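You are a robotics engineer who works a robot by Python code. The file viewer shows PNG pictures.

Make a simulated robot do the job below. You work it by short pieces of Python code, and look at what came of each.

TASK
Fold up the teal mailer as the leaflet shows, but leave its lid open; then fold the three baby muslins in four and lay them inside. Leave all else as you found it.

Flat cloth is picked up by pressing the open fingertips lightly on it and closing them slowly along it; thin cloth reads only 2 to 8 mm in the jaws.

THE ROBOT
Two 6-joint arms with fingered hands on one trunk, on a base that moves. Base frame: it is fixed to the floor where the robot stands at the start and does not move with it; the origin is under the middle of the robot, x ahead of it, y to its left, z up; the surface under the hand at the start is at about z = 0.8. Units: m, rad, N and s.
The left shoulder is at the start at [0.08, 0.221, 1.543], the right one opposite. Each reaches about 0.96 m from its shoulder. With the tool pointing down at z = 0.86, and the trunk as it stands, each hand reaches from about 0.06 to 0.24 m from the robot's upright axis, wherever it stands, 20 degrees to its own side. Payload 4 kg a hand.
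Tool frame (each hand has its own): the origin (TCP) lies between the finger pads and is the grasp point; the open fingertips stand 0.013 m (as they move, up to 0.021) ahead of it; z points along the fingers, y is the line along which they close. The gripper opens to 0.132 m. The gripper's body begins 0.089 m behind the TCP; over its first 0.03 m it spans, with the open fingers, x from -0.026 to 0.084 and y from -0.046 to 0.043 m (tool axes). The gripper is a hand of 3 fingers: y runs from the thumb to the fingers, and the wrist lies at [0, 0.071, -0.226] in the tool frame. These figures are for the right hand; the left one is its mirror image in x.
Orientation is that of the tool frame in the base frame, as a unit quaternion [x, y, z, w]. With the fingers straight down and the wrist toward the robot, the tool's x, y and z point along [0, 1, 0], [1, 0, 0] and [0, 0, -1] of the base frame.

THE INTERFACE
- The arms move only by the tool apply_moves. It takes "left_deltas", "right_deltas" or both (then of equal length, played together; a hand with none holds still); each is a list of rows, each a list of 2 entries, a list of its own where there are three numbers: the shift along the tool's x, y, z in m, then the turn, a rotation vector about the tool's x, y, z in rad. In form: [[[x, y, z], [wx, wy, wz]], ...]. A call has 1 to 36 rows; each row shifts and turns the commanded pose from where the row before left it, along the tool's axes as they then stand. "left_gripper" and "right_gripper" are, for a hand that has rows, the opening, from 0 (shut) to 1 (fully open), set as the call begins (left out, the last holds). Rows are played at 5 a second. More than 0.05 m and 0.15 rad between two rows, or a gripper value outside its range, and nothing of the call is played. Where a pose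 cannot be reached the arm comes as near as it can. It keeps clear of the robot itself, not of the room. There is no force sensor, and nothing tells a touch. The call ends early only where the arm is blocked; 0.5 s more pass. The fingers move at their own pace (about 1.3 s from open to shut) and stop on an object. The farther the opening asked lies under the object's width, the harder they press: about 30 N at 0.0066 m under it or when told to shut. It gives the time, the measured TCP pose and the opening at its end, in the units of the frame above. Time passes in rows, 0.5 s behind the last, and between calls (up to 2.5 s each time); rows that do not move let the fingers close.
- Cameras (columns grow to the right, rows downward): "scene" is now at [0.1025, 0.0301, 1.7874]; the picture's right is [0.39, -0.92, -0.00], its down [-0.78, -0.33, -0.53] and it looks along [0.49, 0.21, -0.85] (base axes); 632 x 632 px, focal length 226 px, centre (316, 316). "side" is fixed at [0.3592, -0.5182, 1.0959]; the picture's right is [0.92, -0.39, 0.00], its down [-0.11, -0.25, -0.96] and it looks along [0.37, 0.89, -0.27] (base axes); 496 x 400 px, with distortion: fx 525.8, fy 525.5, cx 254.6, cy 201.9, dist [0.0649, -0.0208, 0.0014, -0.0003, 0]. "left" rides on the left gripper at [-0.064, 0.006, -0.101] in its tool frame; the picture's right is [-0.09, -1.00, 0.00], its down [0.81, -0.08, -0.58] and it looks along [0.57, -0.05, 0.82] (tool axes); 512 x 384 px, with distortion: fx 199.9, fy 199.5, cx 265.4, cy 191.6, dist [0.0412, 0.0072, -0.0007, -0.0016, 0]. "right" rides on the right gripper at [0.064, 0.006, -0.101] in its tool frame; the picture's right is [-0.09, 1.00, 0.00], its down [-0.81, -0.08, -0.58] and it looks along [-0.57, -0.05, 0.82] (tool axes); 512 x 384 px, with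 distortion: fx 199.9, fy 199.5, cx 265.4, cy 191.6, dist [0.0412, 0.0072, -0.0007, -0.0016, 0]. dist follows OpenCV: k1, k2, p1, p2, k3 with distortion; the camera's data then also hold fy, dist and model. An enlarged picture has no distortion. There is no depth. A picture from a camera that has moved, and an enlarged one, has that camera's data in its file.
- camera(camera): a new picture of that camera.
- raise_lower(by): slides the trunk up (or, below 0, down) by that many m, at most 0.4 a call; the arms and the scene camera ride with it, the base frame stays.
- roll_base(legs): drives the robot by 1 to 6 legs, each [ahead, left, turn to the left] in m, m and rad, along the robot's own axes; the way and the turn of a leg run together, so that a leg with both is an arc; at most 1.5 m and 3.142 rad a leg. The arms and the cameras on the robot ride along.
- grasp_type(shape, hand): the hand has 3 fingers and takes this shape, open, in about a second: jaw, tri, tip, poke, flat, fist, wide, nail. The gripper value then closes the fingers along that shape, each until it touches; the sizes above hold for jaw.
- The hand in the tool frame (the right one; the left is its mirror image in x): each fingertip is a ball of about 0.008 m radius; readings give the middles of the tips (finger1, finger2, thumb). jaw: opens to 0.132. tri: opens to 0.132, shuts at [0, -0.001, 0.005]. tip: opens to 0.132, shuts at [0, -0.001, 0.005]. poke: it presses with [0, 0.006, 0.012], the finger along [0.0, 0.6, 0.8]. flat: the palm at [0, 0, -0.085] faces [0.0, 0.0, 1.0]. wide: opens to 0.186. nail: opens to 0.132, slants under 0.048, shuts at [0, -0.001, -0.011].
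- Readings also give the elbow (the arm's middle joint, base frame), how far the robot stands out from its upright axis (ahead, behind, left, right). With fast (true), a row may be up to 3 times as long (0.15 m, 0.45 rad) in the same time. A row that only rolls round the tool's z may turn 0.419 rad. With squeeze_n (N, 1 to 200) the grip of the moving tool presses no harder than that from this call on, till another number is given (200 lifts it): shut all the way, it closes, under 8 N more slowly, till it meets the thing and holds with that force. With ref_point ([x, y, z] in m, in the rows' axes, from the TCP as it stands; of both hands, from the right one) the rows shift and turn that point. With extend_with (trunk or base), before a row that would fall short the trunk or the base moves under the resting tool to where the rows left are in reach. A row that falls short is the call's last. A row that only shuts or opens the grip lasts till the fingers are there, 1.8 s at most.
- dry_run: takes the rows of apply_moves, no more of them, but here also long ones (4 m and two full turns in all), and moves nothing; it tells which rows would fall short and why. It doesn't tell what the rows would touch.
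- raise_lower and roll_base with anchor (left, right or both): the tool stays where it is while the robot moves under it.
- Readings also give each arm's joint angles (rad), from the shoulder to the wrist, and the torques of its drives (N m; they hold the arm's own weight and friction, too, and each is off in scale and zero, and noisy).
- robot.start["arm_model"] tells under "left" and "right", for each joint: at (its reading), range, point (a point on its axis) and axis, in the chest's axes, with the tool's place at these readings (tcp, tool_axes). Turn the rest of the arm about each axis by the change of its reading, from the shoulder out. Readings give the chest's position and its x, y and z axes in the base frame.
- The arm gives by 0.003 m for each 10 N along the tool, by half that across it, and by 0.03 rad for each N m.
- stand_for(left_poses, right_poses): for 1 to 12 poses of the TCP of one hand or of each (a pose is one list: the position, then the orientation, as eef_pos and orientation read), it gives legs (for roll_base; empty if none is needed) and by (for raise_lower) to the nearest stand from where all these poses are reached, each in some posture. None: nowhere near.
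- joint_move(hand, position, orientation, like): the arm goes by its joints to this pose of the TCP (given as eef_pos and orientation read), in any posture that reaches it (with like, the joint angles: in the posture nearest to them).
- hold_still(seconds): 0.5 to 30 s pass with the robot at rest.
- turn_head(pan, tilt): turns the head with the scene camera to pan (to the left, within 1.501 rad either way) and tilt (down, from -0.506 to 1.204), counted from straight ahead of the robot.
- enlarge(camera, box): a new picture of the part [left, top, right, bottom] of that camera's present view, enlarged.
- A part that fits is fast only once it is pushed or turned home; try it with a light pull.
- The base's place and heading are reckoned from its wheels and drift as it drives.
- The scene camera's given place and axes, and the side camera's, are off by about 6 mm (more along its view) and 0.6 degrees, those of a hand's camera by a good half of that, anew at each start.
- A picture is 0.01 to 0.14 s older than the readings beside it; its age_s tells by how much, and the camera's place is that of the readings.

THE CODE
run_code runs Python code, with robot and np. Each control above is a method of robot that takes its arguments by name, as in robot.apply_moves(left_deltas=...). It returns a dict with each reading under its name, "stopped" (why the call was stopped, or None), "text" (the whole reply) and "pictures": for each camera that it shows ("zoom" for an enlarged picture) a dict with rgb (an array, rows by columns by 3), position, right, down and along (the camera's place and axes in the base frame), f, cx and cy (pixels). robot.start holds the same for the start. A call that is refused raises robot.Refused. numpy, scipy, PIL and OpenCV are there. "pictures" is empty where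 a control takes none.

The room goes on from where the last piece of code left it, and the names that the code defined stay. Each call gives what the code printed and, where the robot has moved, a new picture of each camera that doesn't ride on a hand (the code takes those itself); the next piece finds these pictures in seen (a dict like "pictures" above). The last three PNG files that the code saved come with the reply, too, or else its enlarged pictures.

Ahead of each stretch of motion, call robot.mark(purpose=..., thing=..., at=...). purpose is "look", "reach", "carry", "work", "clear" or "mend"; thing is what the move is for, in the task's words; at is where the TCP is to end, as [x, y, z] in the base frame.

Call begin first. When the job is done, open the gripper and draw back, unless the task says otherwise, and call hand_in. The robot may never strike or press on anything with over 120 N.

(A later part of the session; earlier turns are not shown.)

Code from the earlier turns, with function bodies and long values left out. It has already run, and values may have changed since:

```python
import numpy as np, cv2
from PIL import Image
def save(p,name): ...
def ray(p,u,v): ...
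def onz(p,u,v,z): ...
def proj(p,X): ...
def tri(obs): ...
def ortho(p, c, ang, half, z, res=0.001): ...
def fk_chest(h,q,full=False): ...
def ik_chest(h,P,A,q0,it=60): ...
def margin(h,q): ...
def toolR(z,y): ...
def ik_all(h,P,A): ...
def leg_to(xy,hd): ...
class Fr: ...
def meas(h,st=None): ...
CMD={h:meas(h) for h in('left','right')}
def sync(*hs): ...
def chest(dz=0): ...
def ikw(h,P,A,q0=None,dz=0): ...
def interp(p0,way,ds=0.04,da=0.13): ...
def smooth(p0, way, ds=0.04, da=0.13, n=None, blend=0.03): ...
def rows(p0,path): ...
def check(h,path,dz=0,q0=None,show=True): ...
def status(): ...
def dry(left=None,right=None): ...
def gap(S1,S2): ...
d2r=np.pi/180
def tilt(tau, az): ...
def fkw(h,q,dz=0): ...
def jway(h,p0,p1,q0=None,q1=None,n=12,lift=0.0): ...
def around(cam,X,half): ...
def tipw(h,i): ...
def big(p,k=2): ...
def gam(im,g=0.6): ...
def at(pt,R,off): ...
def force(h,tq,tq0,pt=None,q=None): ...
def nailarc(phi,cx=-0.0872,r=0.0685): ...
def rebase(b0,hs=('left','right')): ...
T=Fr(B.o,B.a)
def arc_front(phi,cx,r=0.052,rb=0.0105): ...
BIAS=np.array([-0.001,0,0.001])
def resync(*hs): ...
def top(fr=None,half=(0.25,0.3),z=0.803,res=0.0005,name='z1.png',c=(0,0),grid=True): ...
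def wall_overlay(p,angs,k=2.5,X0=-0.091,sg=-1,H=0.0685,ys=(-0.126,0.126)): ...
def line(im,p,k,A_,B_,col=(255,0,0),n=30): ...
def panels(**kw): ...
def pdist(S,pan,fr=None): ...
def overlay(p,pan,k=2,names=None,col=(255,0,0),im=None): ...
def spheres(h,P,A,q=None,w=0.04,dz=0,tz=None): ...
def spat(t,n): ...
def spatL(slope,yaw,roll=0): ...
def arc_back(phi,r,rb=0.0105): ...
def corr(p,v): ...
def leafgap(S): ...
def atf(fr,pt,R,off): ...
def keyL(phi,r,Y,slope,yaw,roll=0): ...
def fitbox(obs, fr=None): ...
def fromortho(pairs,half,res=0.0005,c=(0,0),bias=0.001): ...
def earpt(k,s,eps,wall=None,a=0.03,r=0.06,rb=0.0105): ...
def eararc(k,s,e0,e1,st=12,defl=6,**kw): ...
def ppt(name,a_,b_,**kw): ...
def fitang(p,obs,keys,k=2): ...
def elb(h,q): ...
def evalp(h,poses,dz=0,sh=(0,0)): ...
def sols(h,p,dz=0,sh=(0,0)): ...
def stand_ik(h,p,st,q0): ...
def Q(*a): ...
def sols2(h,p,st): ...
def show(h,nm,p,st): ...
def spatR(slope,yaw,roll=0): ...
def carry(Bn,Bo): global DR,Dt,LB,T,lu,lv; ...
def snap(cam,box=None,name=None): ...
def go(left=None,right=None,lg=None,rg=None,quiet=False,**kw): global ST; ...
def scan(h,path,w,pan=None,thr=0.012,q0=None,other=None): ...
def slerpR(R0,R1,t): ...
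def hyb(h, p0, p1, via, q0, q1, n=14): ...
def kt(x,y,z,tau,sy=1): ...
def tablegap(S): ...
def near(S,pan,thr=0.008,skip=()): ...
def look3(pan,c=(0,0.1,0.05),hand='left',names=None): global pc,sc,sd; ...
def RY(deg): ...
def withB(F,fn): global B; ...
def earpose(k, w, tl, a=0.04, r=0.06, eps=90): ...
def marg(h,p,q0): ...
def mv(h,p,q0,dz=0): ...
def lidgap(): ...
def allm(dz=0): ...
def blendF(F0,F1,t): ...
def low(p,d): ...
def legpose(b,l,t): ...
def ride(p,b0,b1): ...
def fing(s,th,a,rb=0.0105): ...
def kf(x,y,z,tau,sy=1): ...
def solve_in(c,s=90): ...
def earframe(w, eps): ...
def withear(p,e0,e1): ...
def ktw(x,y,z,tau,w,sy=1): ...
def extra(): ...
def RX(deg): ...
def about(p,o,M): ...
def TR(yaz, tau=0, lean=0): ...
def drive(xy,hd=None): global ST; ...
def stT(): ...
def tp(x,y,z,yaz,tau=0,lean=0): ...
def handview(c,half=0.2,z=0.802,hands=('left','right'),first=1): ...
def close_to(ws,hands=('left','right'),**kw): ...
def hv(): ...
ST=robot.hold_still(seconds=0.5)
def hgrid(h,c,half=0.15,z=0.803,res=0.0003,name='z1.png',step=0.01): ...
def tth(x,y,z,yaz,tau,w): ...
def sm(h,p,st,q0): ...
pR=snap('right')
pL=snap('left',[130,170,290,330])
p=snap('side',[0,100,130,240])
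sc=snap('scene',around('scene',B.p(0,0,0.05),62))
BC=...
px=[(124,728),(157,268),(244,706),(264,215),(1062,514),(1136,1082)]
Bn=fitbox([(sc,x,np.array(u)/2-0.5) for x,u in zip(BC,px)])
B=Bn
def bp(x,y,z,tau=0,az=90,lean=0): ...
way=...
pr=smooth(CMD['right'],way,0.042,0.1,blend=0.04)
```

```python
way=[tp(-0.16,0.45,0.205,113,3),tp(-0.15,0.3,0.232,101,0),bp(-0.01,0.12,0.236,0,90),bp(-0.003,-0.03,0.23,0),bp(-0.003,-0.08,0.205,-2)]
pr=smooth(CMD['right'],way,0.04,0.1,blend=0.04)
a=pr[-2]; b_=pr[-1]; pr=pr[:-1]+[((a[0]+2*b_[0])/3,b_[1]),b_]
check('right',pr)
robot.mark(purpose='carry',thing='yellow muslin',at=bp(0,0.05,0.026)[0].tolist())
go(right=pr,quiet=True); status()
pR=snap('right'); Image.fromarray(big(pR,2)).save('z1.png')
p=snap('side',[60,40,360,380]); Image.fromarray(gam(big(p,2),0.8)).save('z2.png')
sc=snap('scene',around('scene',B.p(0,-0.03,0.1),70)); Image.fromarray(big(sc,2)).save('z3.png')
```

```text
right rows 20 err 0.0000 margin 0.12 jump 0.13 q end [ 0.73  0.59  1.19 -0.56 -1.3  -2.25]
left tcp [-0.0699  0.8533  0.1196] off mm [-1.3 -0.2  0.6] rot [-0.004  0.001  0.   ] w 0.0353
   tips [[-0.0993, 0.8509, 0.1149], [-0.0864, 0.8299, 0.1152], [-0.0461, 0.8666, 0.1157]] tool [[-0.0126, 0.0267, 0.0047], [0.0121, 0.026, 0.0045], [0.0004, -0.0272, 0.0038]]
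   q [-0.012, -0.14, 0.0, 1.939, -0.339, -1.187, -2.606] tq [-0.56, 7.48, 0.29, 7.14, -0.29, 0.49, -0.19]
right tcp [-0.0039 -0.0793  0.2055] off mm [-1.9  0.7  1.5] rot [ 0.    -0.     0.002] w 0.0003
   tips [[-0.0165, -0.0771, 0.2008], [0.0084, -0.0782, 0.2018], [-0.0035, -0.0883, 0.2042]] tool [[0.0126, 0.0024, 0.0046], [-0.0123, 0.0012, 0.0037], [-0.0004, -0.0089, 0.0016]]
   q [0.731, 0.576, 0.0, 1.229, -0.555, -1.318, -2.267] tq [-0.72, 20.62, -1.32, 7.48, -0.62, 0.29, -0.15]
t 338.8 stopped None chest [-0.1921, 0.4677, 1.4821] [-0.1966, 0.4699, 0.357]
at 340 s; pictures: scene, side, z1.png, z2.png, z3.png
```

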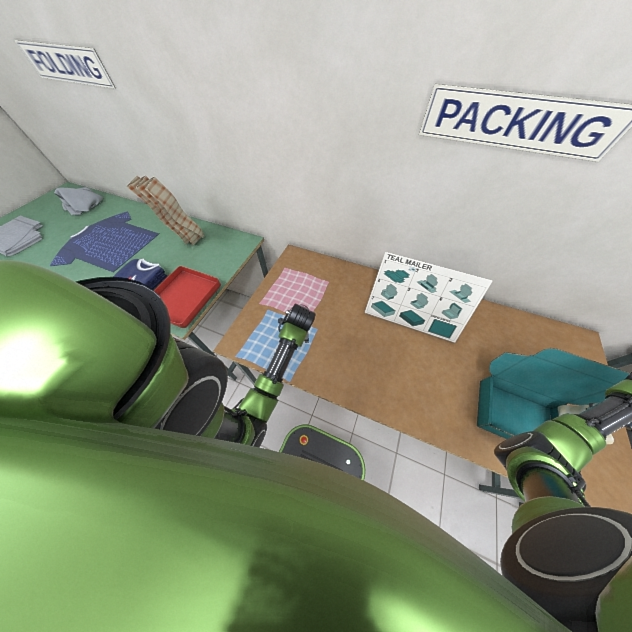

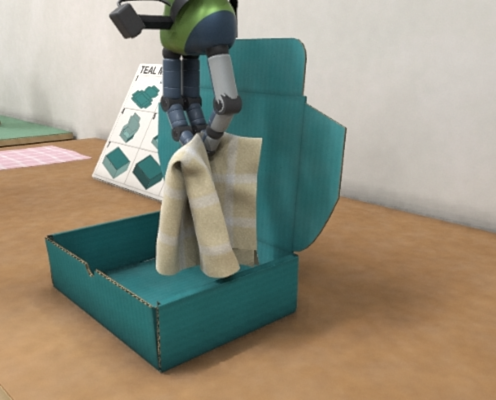

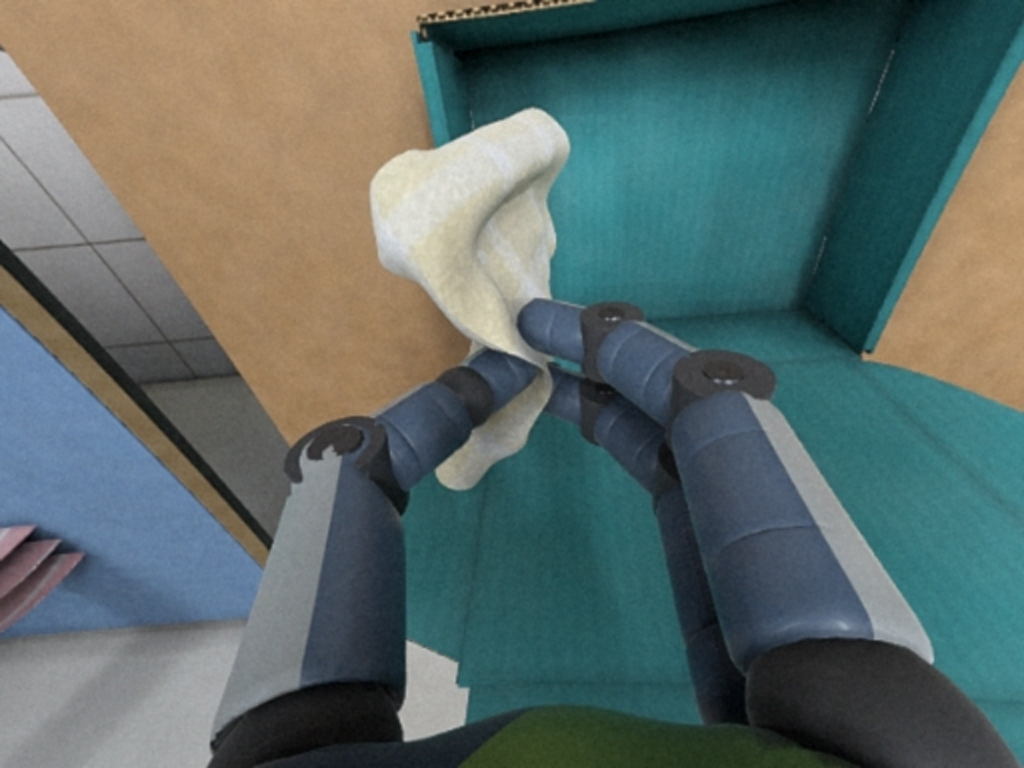

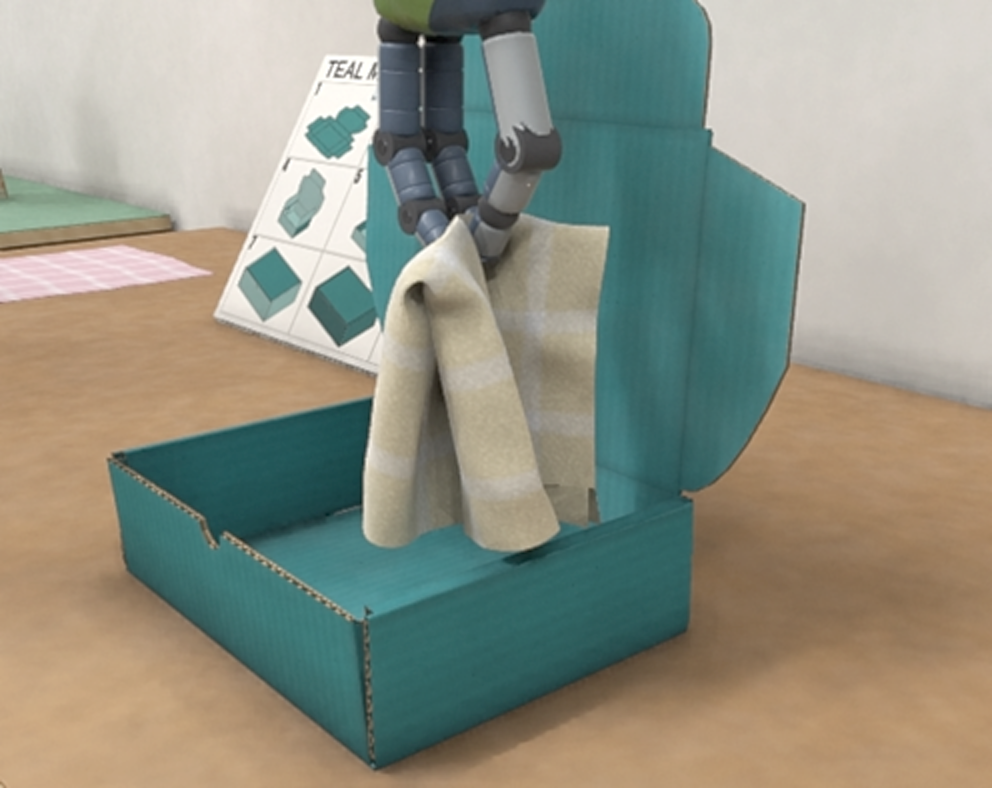

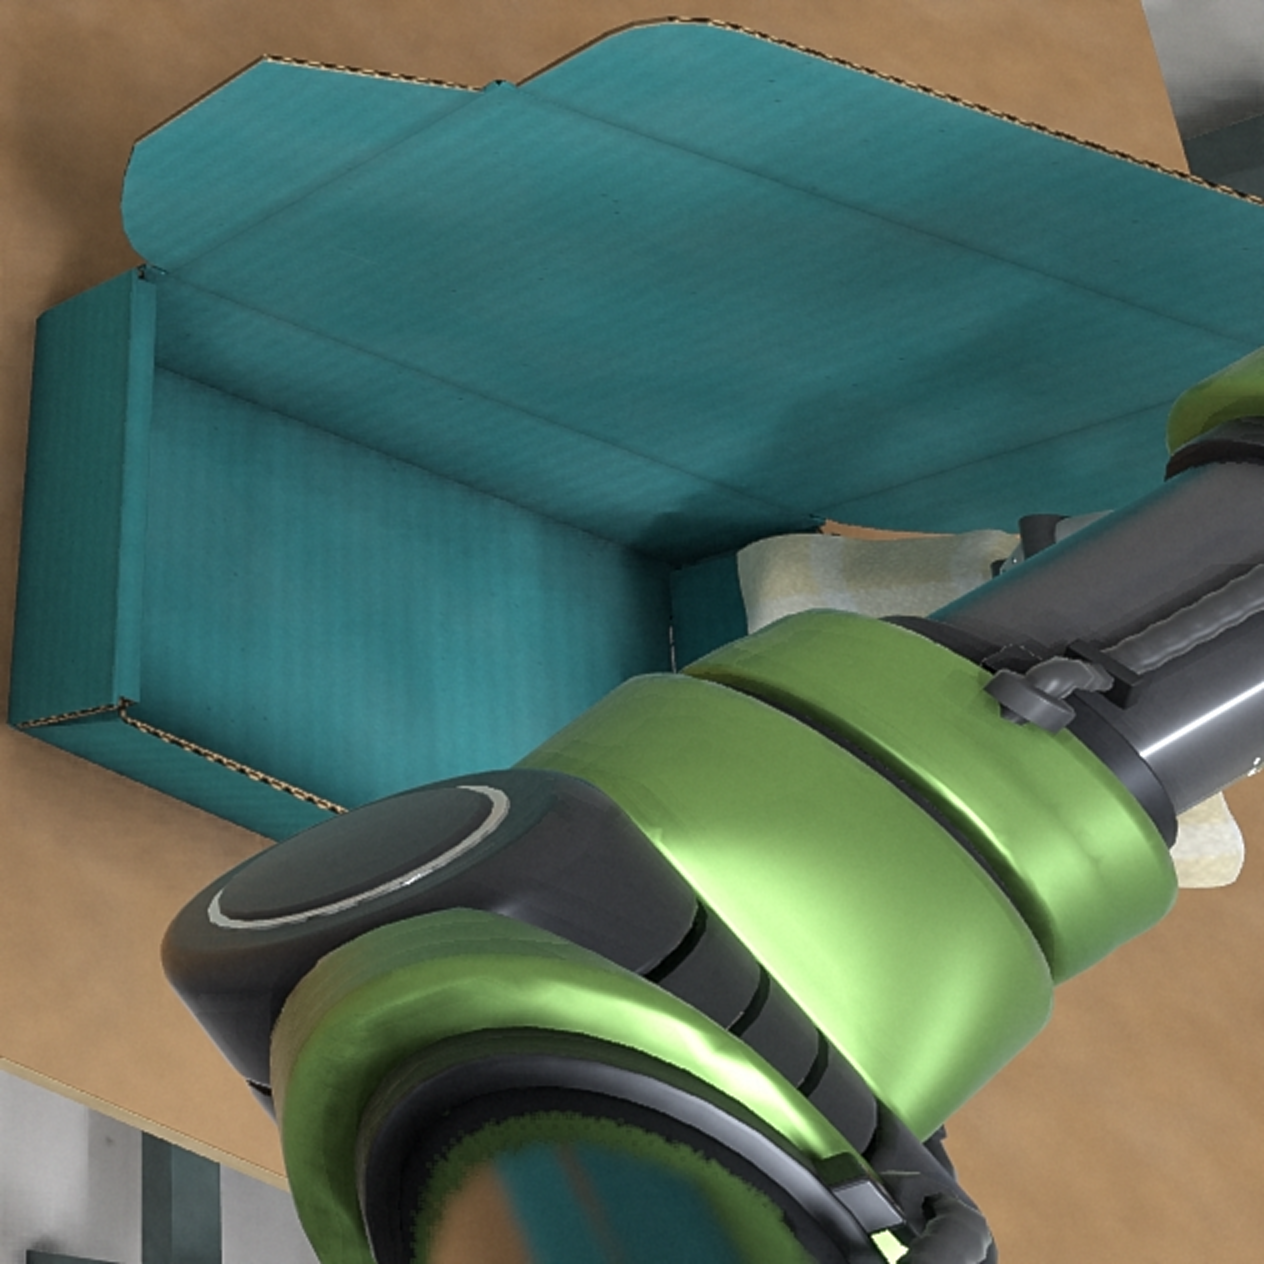

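```python
for nm,(u,v),(x,y) in(('inner corner',(597,522),(0.055,-0.095)),('right tube',(520,551),(-0.04,-0.12)),('left tube',(385,547),(-0.06,-0.07))):
    o,d=ray(p,u/2,v/2); o=B.inv(o); d=d@B.R; t=(y-o[1])/d[1]; print(nm,(o+t*d).round(3))
way=[bp(-0.001,-0.056,0.202,-2),bp(0,-0.058,0.178,-2),bp(0.0,-0.084,0.15,-3)]
pr=smooth(CMD['right'],way,0.014,0.1,blend=0.01); print(len(pr))
scan('right',pr,0.0,thr=0.015)
go(right=pr,quiet=True)
pR=snap('right'); Image.fromarray(big(pR,2)).save('z1.png')
p=snap('side',[60,80,360,380]); Image.fromarray(gam(big(p,2),0.8)).save('z2.png')
```

```text
inner corner [ 0.059 -0.095  0.057]
right tube [-0.012 -0.12   0.072]
left tube [-0.051 -0.07   0.068]
7
right rows 7 err 0.0000 margin 0.67 jump 0.06 q end [ 0.72  0.59  1.03 -0.61 -1.16 -2.15]
at 343 s; pictures: scene, side, z1.png, z2.png
```

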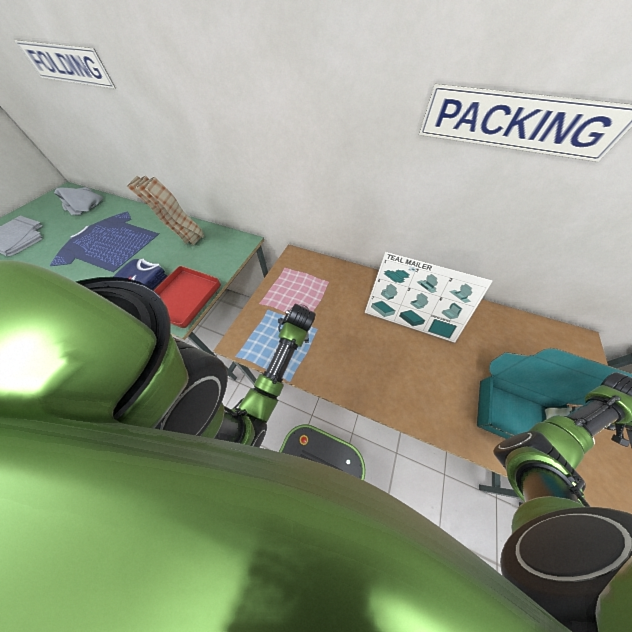

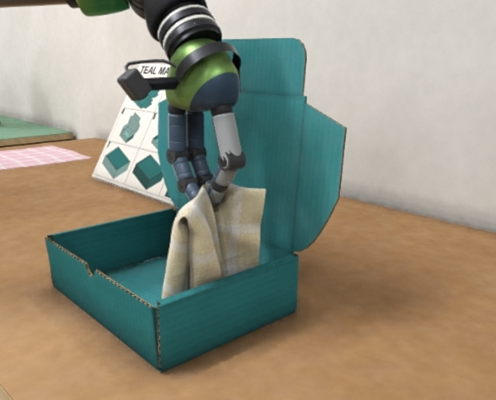

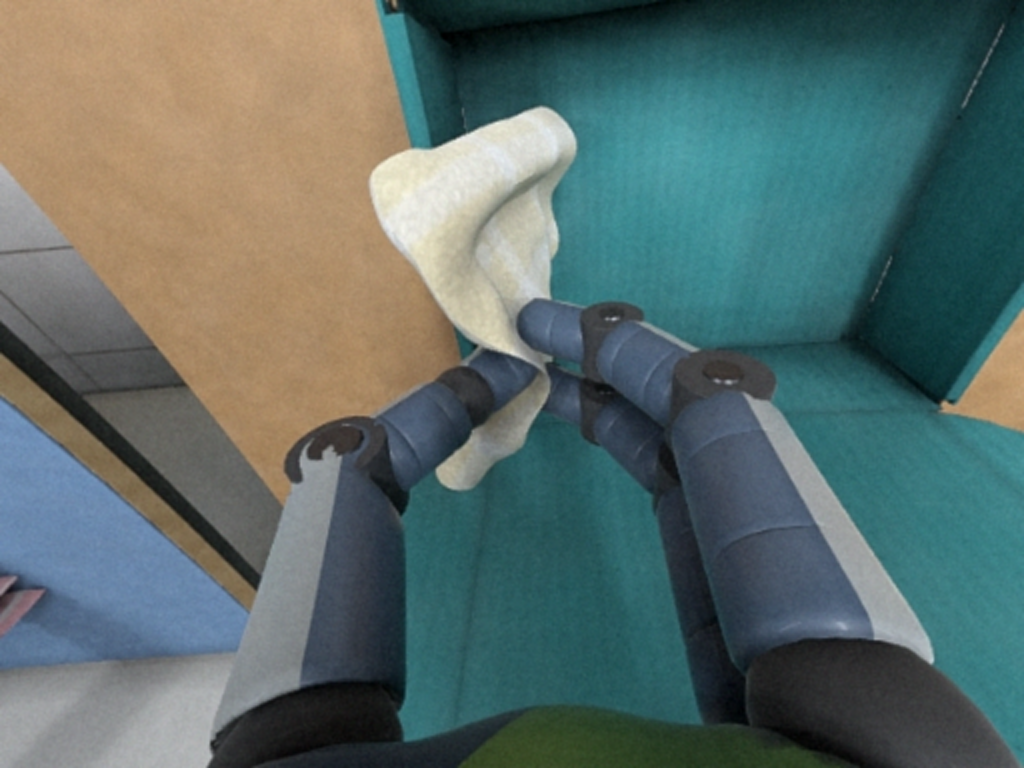

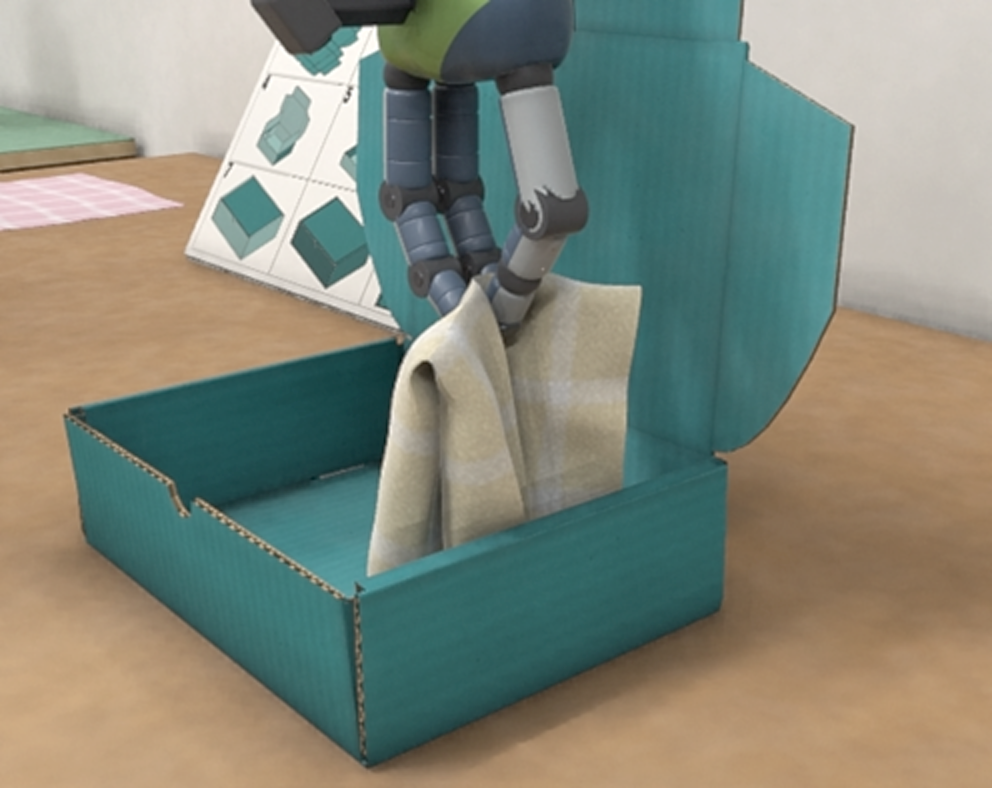

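```python
way=[bp(0,-0.06,0.134,-4),bp(0,-0.03,0.111,-5),bp(0,0.0,0.085,-6),bp(0,0.028,0.058,-6),bp(0,0.05,0.038,-5),bp(0,0.058,0.031,-4)]
pr=smooth(CMD['right'],way,0.018,0.1,blend=0.01); print(len(pr))
scan('right',pr,0.0,thr=0.012)
go(right=pr,quiet=True)
pR=snap('right'); Image.fromarray(big(pR,2)).save('z1.png')
p=snap('side',[60,80,360,380]); Image.fromarray(gam(big(p,2),0.8)).save('z2.png')
sc=snap('scene',around('scene',B.p(0,0,0.03),55)); Image.fromarray(big(sc,2)).save('z3.png')
```

```text
12
right rows 12 err 0.0000 margin 0.84 jump 0.04 q end [ 0.5   0.38  1.02 -0.76 -1.12 -1.79]
10 [0.001 0.052 0.036] uL:12(#25) vL:12(#25)   
11 [0.001 0.058 0.03 ] fL:12(#15) bL:12(#25) uL:7(#25) vL:6(#25)
at 346 s; pictures: scene, side, z1.png, z2.png, z3.png
```

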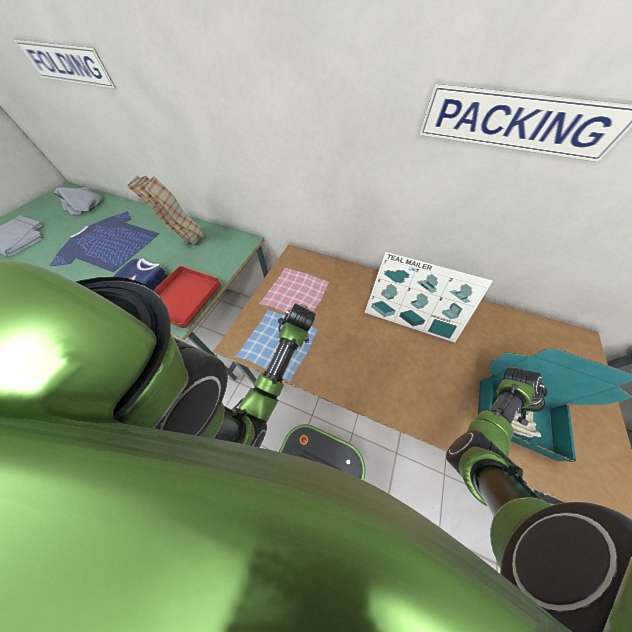

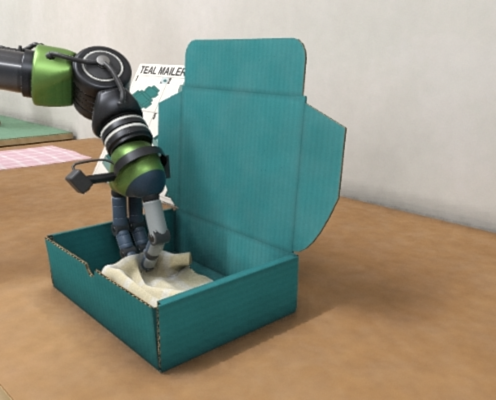

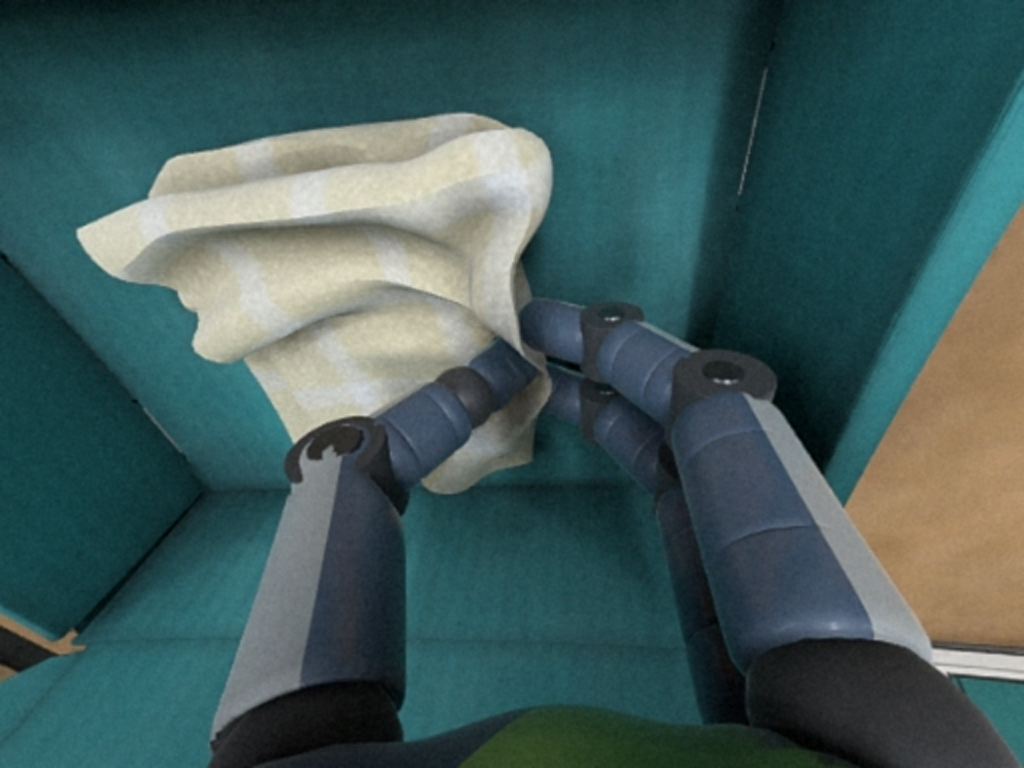

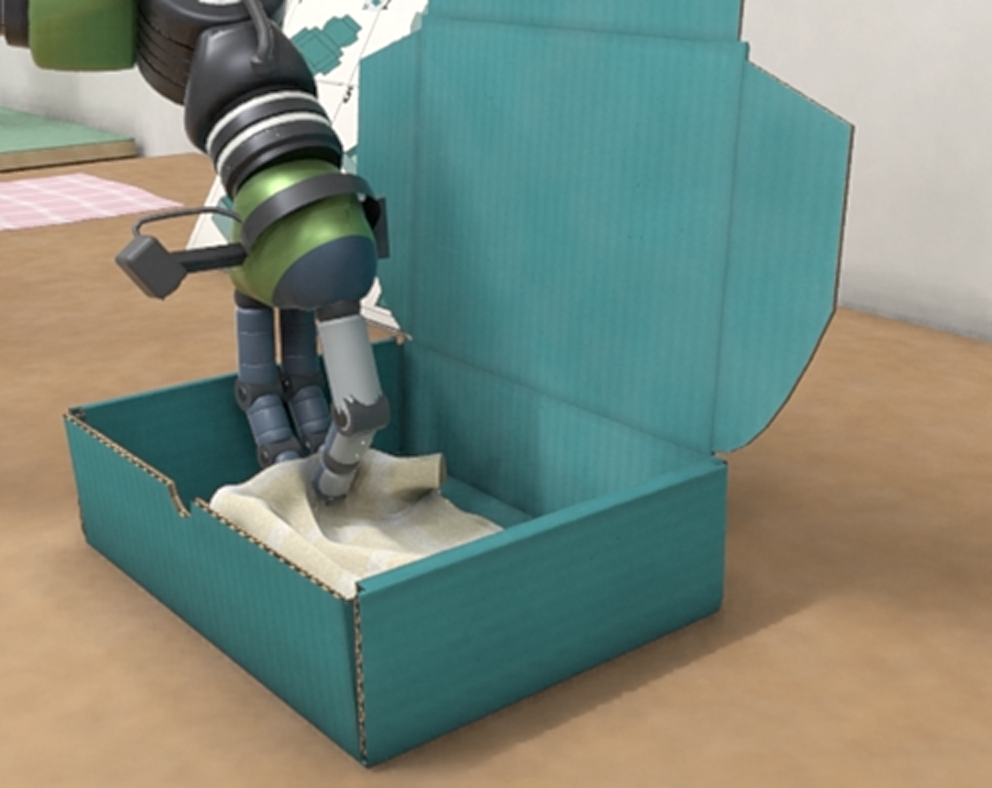

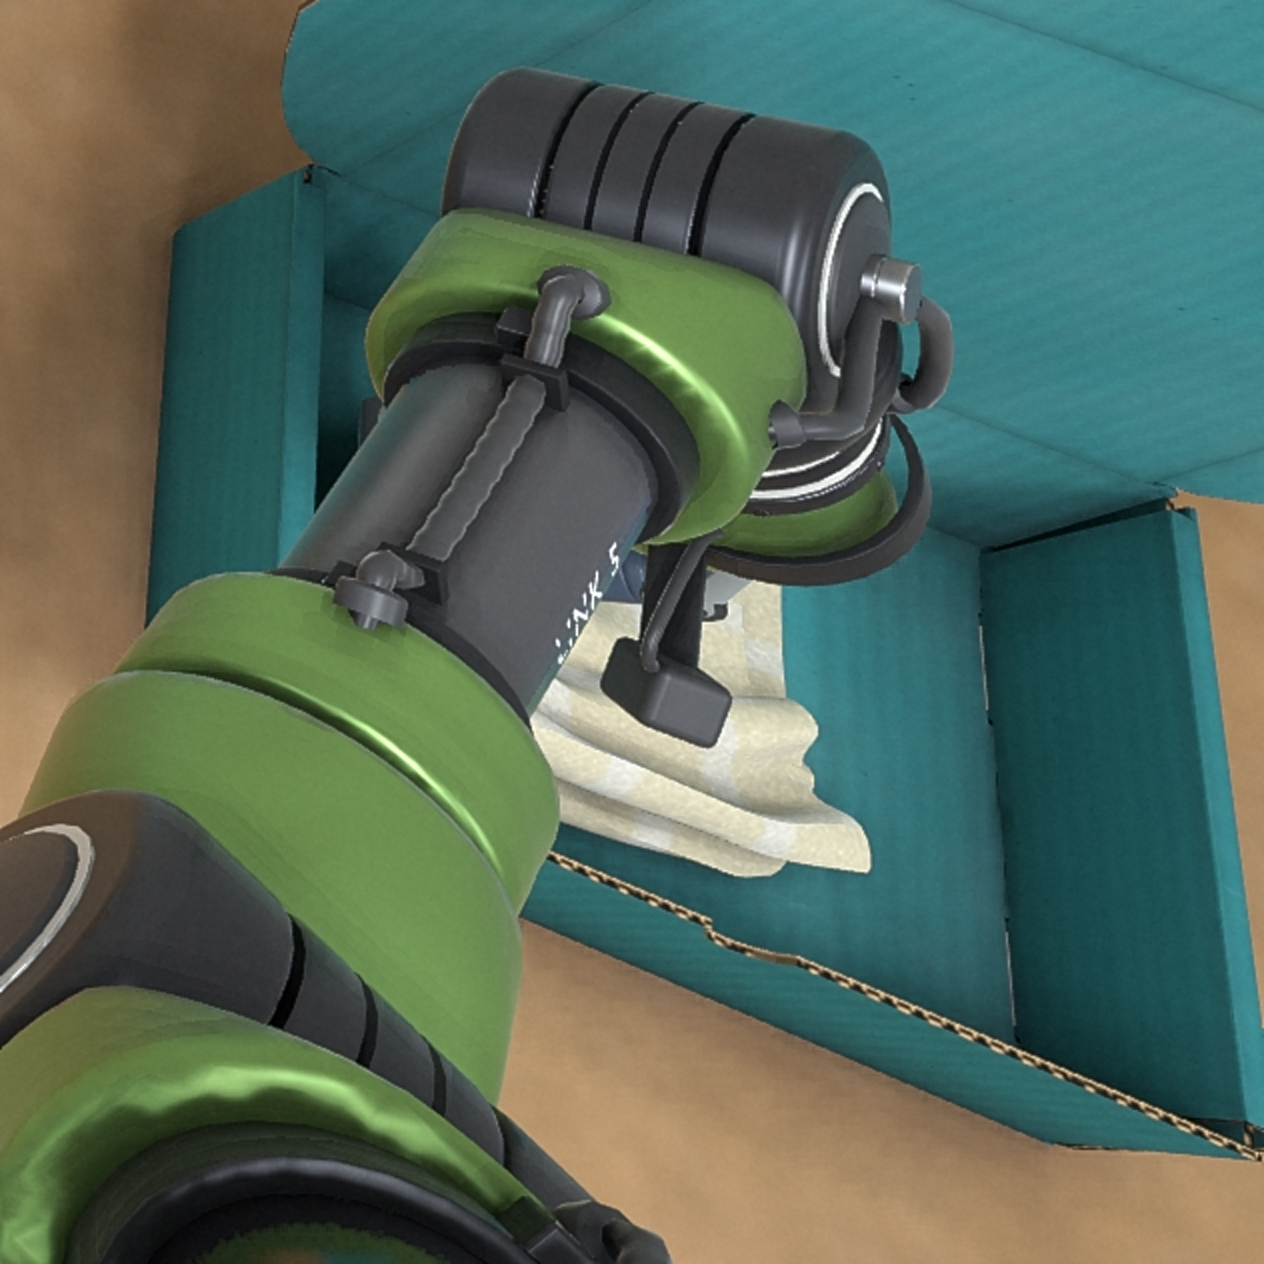

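```python
robot.mark(purpose='clear',thing='yellow muslin',at=bp(0,0.07,0.1)[0].tolist())
pr=[bp(0,0.055,0.030,-2),bp(0,0.054,0.030,0),bp(0,0.055,0.033,2)]
scan('right',pr,0.028,thr=0.008)
go(right=pr,rg=0.028/0.132,quiet=True); status()
pR=snap('right'); Image.fromarray(big(pR,2)).save('z1.png')
p=snap('side',[60,180,260,340]); Image.fromarray(gam(big(p,2),0.8)).save('z2.png')
```

```text
right rows 3 err 0.0000 margin 0.88 jump 0.06 q end [ 0.54  0.41  0.99 -0.64 -1.13 -1.89]
0 [0.001 0.055 0.029] fL:7(#15) bL:7(#25) sL:7(#15) uL:1(#15) vL:-0(#15)   
1 [0.001 0.054 0.029] uL:2(#25) vL:2(#25)   
2 [0.001 0.055 0.032] uL:3(#15) vL:3(#15)   
left tcp [-0.07    0.8537  0.1195] off mm [-1.4  0.2  0.5] rot [-0.004  0.001  0.   ] w 0.0353
   tips [[-0.0994, 0.8512, 0.1148], [-0.0864, 0.8302, 0.1151], [-0.0462, 0.8669, 0.1156]] tool [[-0.0126, 0.0267, 0.0047], [0.0121, 0.026, 0.0045], [0.0004, -0.0272, 0.0038]]
   q [-0.012, -0.14, 0.0, 1.939, -0.339, -1.187, -2.606] tq [-0.53, 7.59, 0.07, 7.27, -0.34, 0.4, -0.24]
right tcp [-0.0007  0.055   0.0341] off mm [-1.7  0.   2.1] rot [-0.004  0.001  0.004] w 0.0295
   tips [[-0.0127, 0.0765, 0.0295], [0.0117, 0.079, 0.0294], [-0.0009, 0.0321, 0.0289]] tool [[0.0119, 0.0214, 0.0053], [-0.0125, 0.0238, 0.0054], [0.0003, -0.0231, 0.0045]]
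   q [0.548, 0.393, 0.0, 1.033, -0.632, -1.136, -1.904] tq [-0.01, 17.62, -1.38, 7.17, -0.38, 0.25, -0.14]
t 347.3 stopped None chest [-0.1923, 0.4683, 1.4821] [-0.1966, 0.4699, 0.357]
at 347 s; pictures: scene, side, z1.png, z2.png
```

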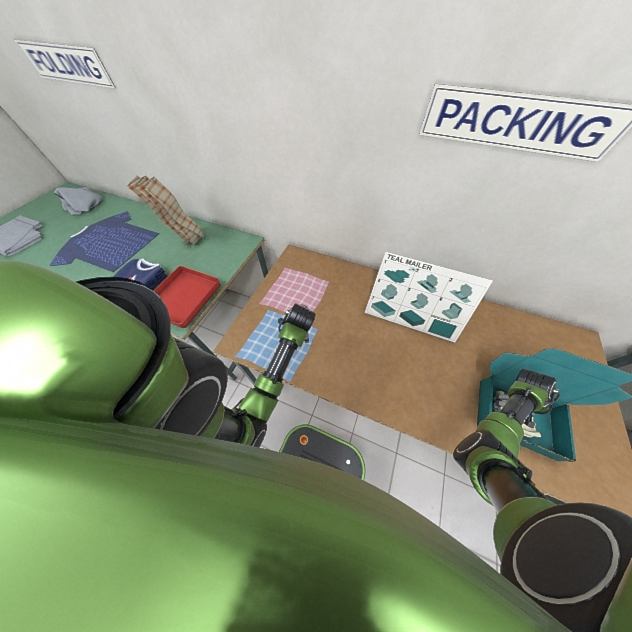

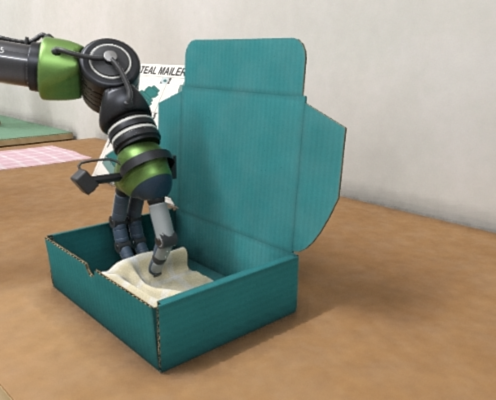

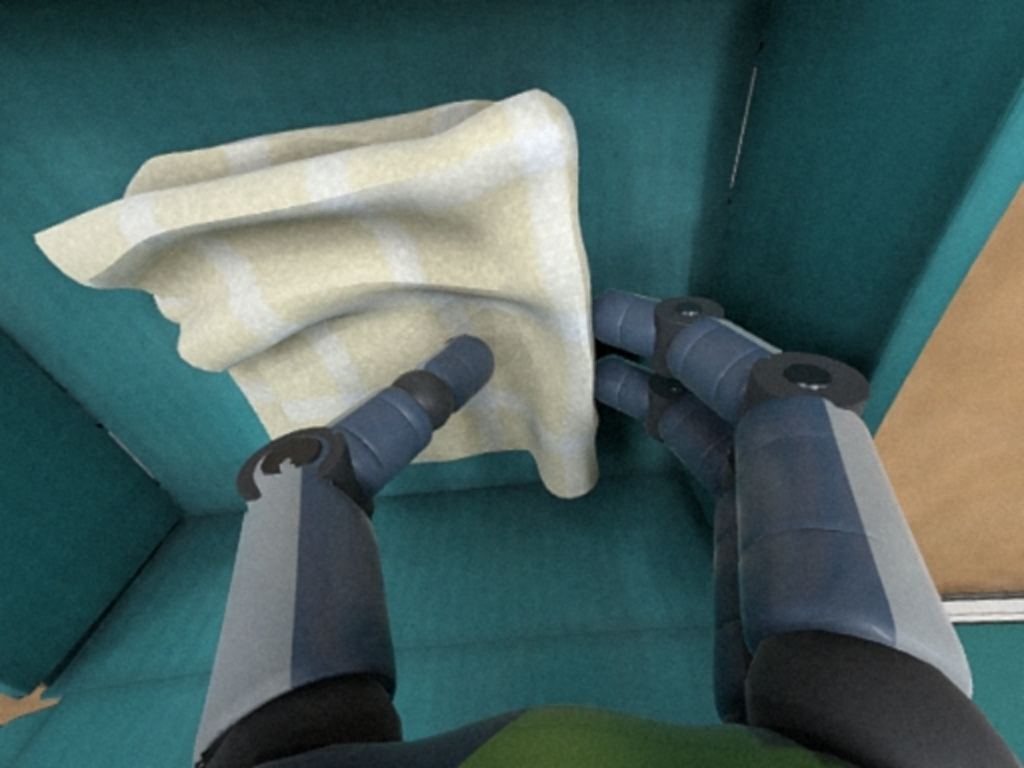

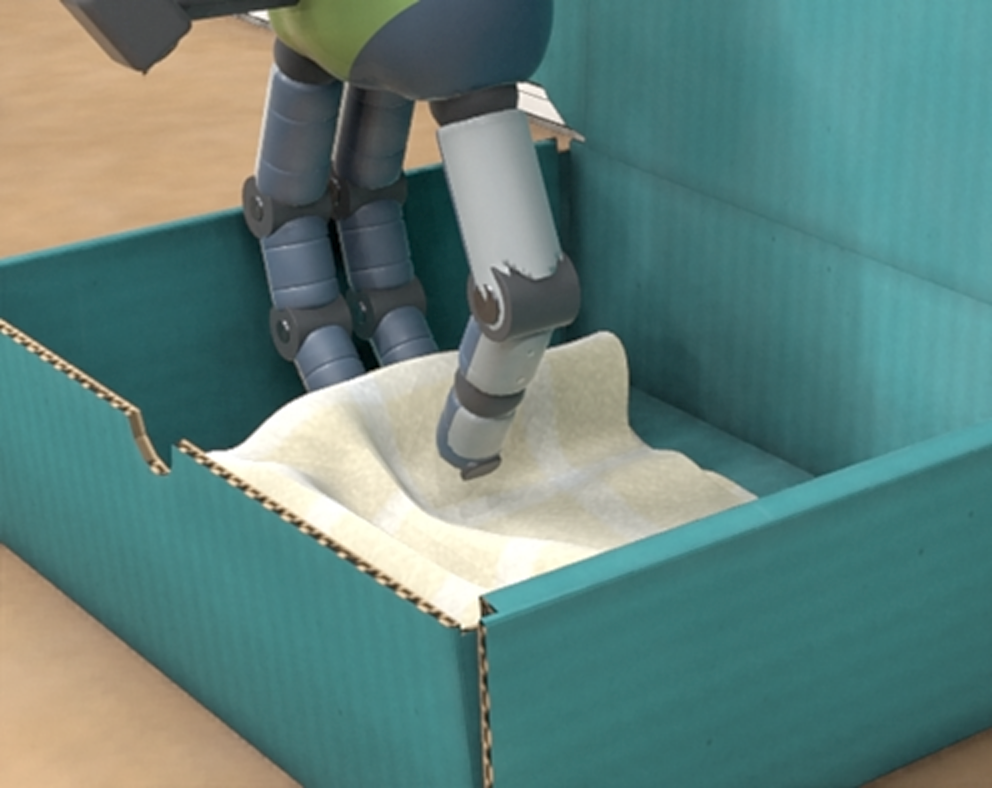

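```python
pr=smooth(CMD['right'],[bp(0,0.058,0.055,5),bp(0,0.075,0.09,5),bp(-0.01,0.10,0.13,2)],0.022,0.1,blend=0.01)
scan('right',pr,0.028,thr=0.008)
go(right=pr,quiet=True)
def boxview(name='z1.png',z=0.812,cam='right'):
    p=snap(cam) if cam!='scene' else snap('scene',around('scene',B.p(0,0,0.03),55))
    im=np.ascontiguousarray(ortho(p,B.p(0,0,0),B.a,(0.12,0.15),z,0.0003))
    for x in np.arange(-0.1,0.101,0.05):
        for y in np.arange(-0.1,0.101,0.05): cv2.circle(im,(int((0.15-y)/0.0003),int((0.12-x)/0.0003)),3,(255,0,0),-1)
    Image.fromarray(im).save(name); return p
pR=boxview('z1.png'); Image.fromarray(big(pR,2)).save('z2.png')
p=snap('side',[60,180,260,340]); Image.fromarray(gam(big(p,2),0.8)).save('z3.png')
```

```text
right rows 6 err 0.0000 margin 0.56 jump 0.10 q end [ 0.47  0.29  1.46 -0.6  -1.45 -2.03]
0 [0.001 0.057 0.043] uL:8(#25) vL:8(#25)
at 349 s; pictures: scene, side, z1.png, z2.png, z3.png
```

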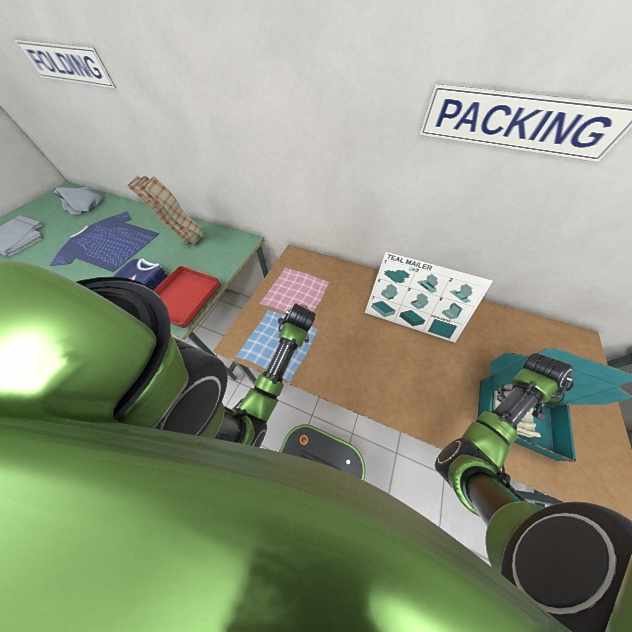

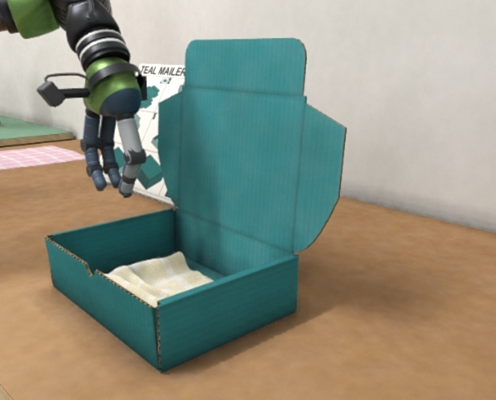

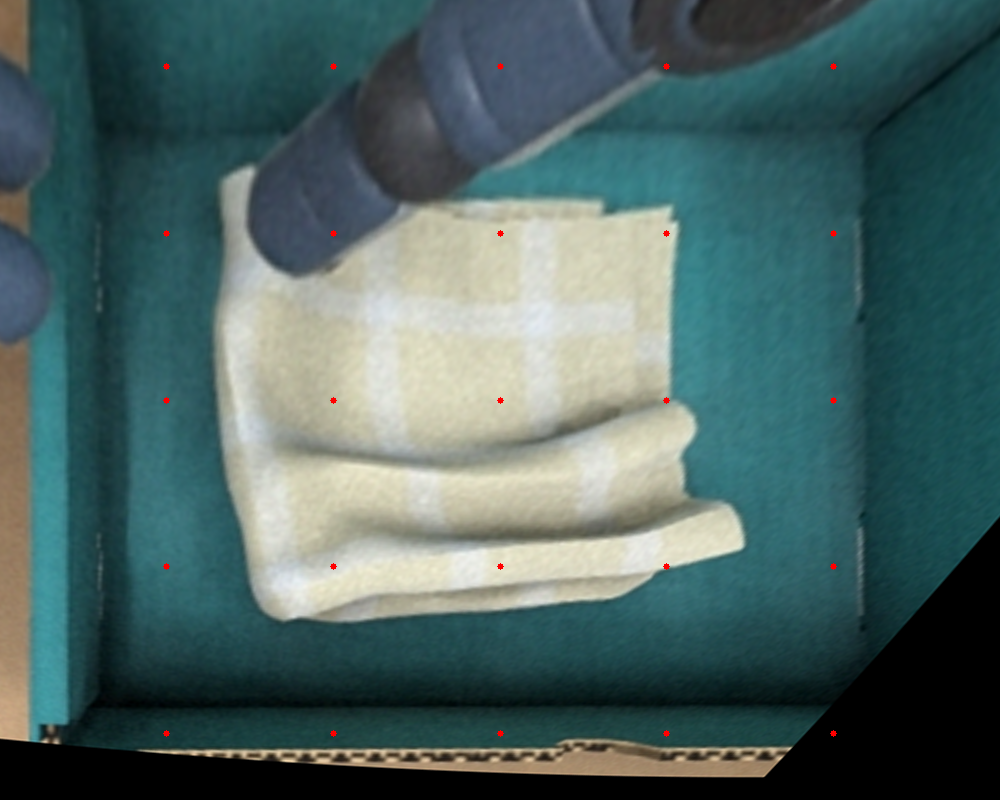

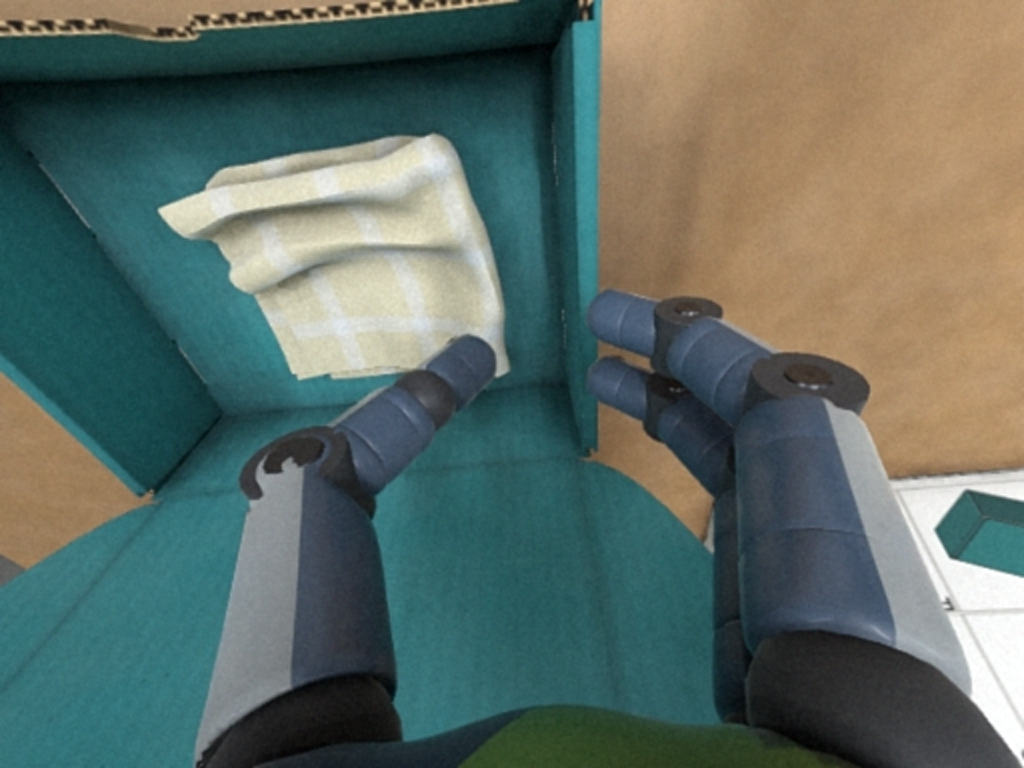

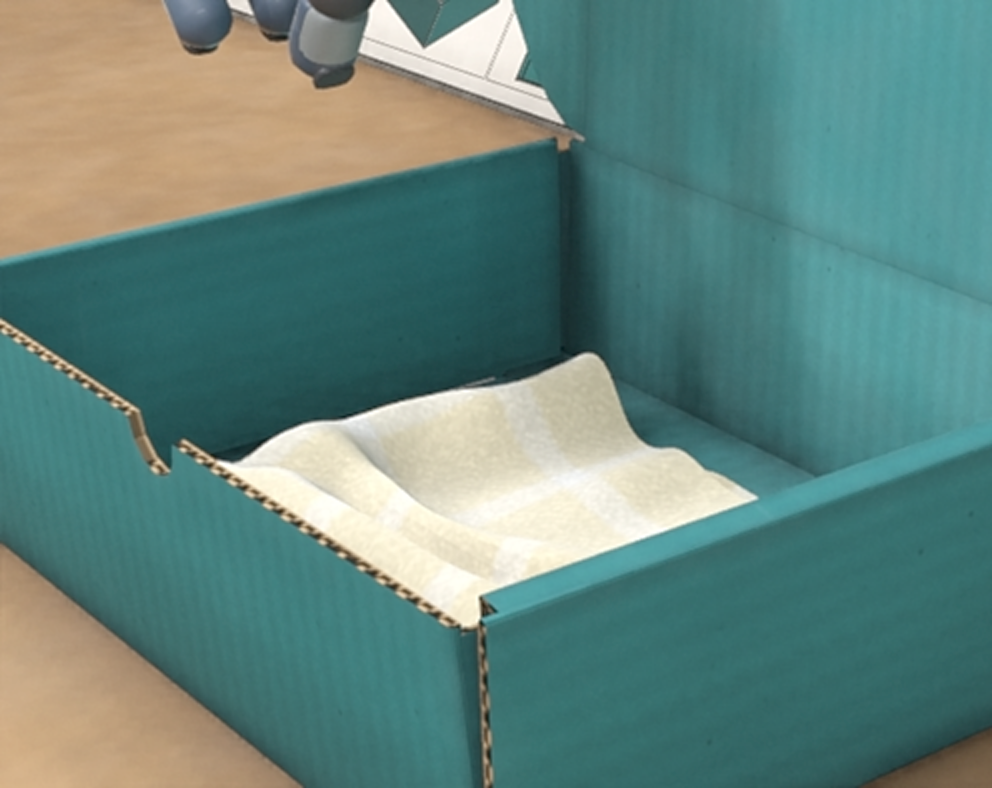

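```python
print(T,B,BIAS)
status()
```

```text
<Fr object at 0x7fdd8506c710> <Fr object at 0x7fdd8506c0b0> [-0.001  0.     0.001]
left tcp [-0.07    0.8539  0.1195] off mm [-1.4  0.4  0.5] rot [-0.004  0.001  0.   ] w 0.0353
   tips [[-0.0994, 0.8515, 0.1148], [-0.0865, 0.8304, 0.1151], [-0.0462, 0.8672, 0.1156]] tool [[-0.0126, 0.0267, 0.0047], [0.0121, 0.026, 0.0045], [0.0004, -0.0272, 0.0038]]
   q [-0.012, -0.14, 0.0, 1.939, -0.339, -1.187, -2.606] tq [-0.81, 8.02, 0.13, 7.12, -0.33, 0.51, -0.21]
right tcp [-0.0115  0.1004  0.1312] off mm [-2.5  0.4  2.2] rot [-0.002  0.001  0.002] w 0.0288
   tips [[-0.0234, 0.122, 0.1266], [0.0007, 0.1225, 0.127], [-0.0117, 0.0775, 0.126]] tool [[0.0119, 0.0214, 0.0053], [-0.0122, 0.0219, 0.0049], [0.0003, -0.0231, 0.0045]]
   q [0.48, 0.276, 0.0, 1.489, -0.592, -1.456, -2.046] tq [-0.88, 16.24, -1.4, 7.2, -0.55, 0.13, -0.14]
t 349.0 stopped None chest [-0.1928, 0.4685, 1.4821] [-0.1966, 0.4699, 0.357]
at 349 s; pictures: none, as the robot has not moved
```

```python
print(T.o,T.a,B.o,B.a,TR, stT())
print(ST.keys())
print({k:v for k,v in ST.items() if 'head' in k or 'robot' in k})
print(BC)
```

```text
l tcp [-0.1786  0.8523  0.1195] off mm [-1.4  0.4  0.5] rot [-0.004  0.001  0.   ] w 0.0353 tips [[-0.2081, 0.8507, 0.1148], [-0.1957, 0.8293, 0.1151], [-0.1545, 0.8649, 0.1156]]
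   q [-0.012, -0.14, 0.0, 1.939, -0.339, -1.187, -2.606] tq [-0.81, 8.02, 0.13, 7.12, -0.33, 0.51, -0.21]
r tcp [-0.1414  0.0975  0.1312] off mm [-2.5  0.5  2.2] rot [-0.002  0.001  0.002] w 0.0288 tips [[-0.1527, 0.1194, 0.1266], [-0.1286, 0.1192, 0.127], [-0.1423, 0.0746, 0.126]]
   q [0.48, 0.276, 0.0, 1.489, -0.592, -1.456, -2.046] tq [-0.88, 16.24, -1.4, 7.2, -0.55, 0.13, -0.14]
t 349.0 stopped None
[0.6237 0.1293 0.8   ] 0.35622644258861347 [0.5004 0.08   0.8   ] 0.32794617280683913 <function TR at 0x7fdd85033e20> None
dict_keys(['stopped', 'text', 't', 'left_eef_pos', 'left_orientation', 'left_grip_width', 'left_shape', 'left_fingertips', 'left_joint angles', 'left_joint torques', 'left_elbow', 'right_eef_pos', 'right_orientation', 'right_grip_width', 'right_shape', 'right_fingertips', 'right_joint angles', 'right_joint torques', 'right_elbow', "right joints allow a turn about the tool's z of", 'trunk travel left (down, up)', 'robot x, y, heading', 'stands out', 'chest position', 'chest axes', 'head pan, tilt', 'pictures'])
{'robot x, y, heading': [-0.1966, 0.4699, 0.357], 'head pan, tilt': [0.403, 1.004]}
[(-0.0925, 0.1275, 0), (0.0925, 0.1275, 0), (-0.092, 0.1275, 0.072), (0.092, 0.1275, 0.072), (0.092, -0.1275, 0.072), (-0.092, -0.1275, 0.072)]
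at 349 s; pictures: none, as the robot has not moved
```

```python
s=snap('scene'); Image.fromarray(big(s,2)).save('z1.png')
top(T,(0.35,0.3),0.802,0.0007,'z2.png',c=(-0.05,0.97))
boxview('z3.png')
```

```text
at 349 s; pictures: z1.png, z2.png, z3.png
```

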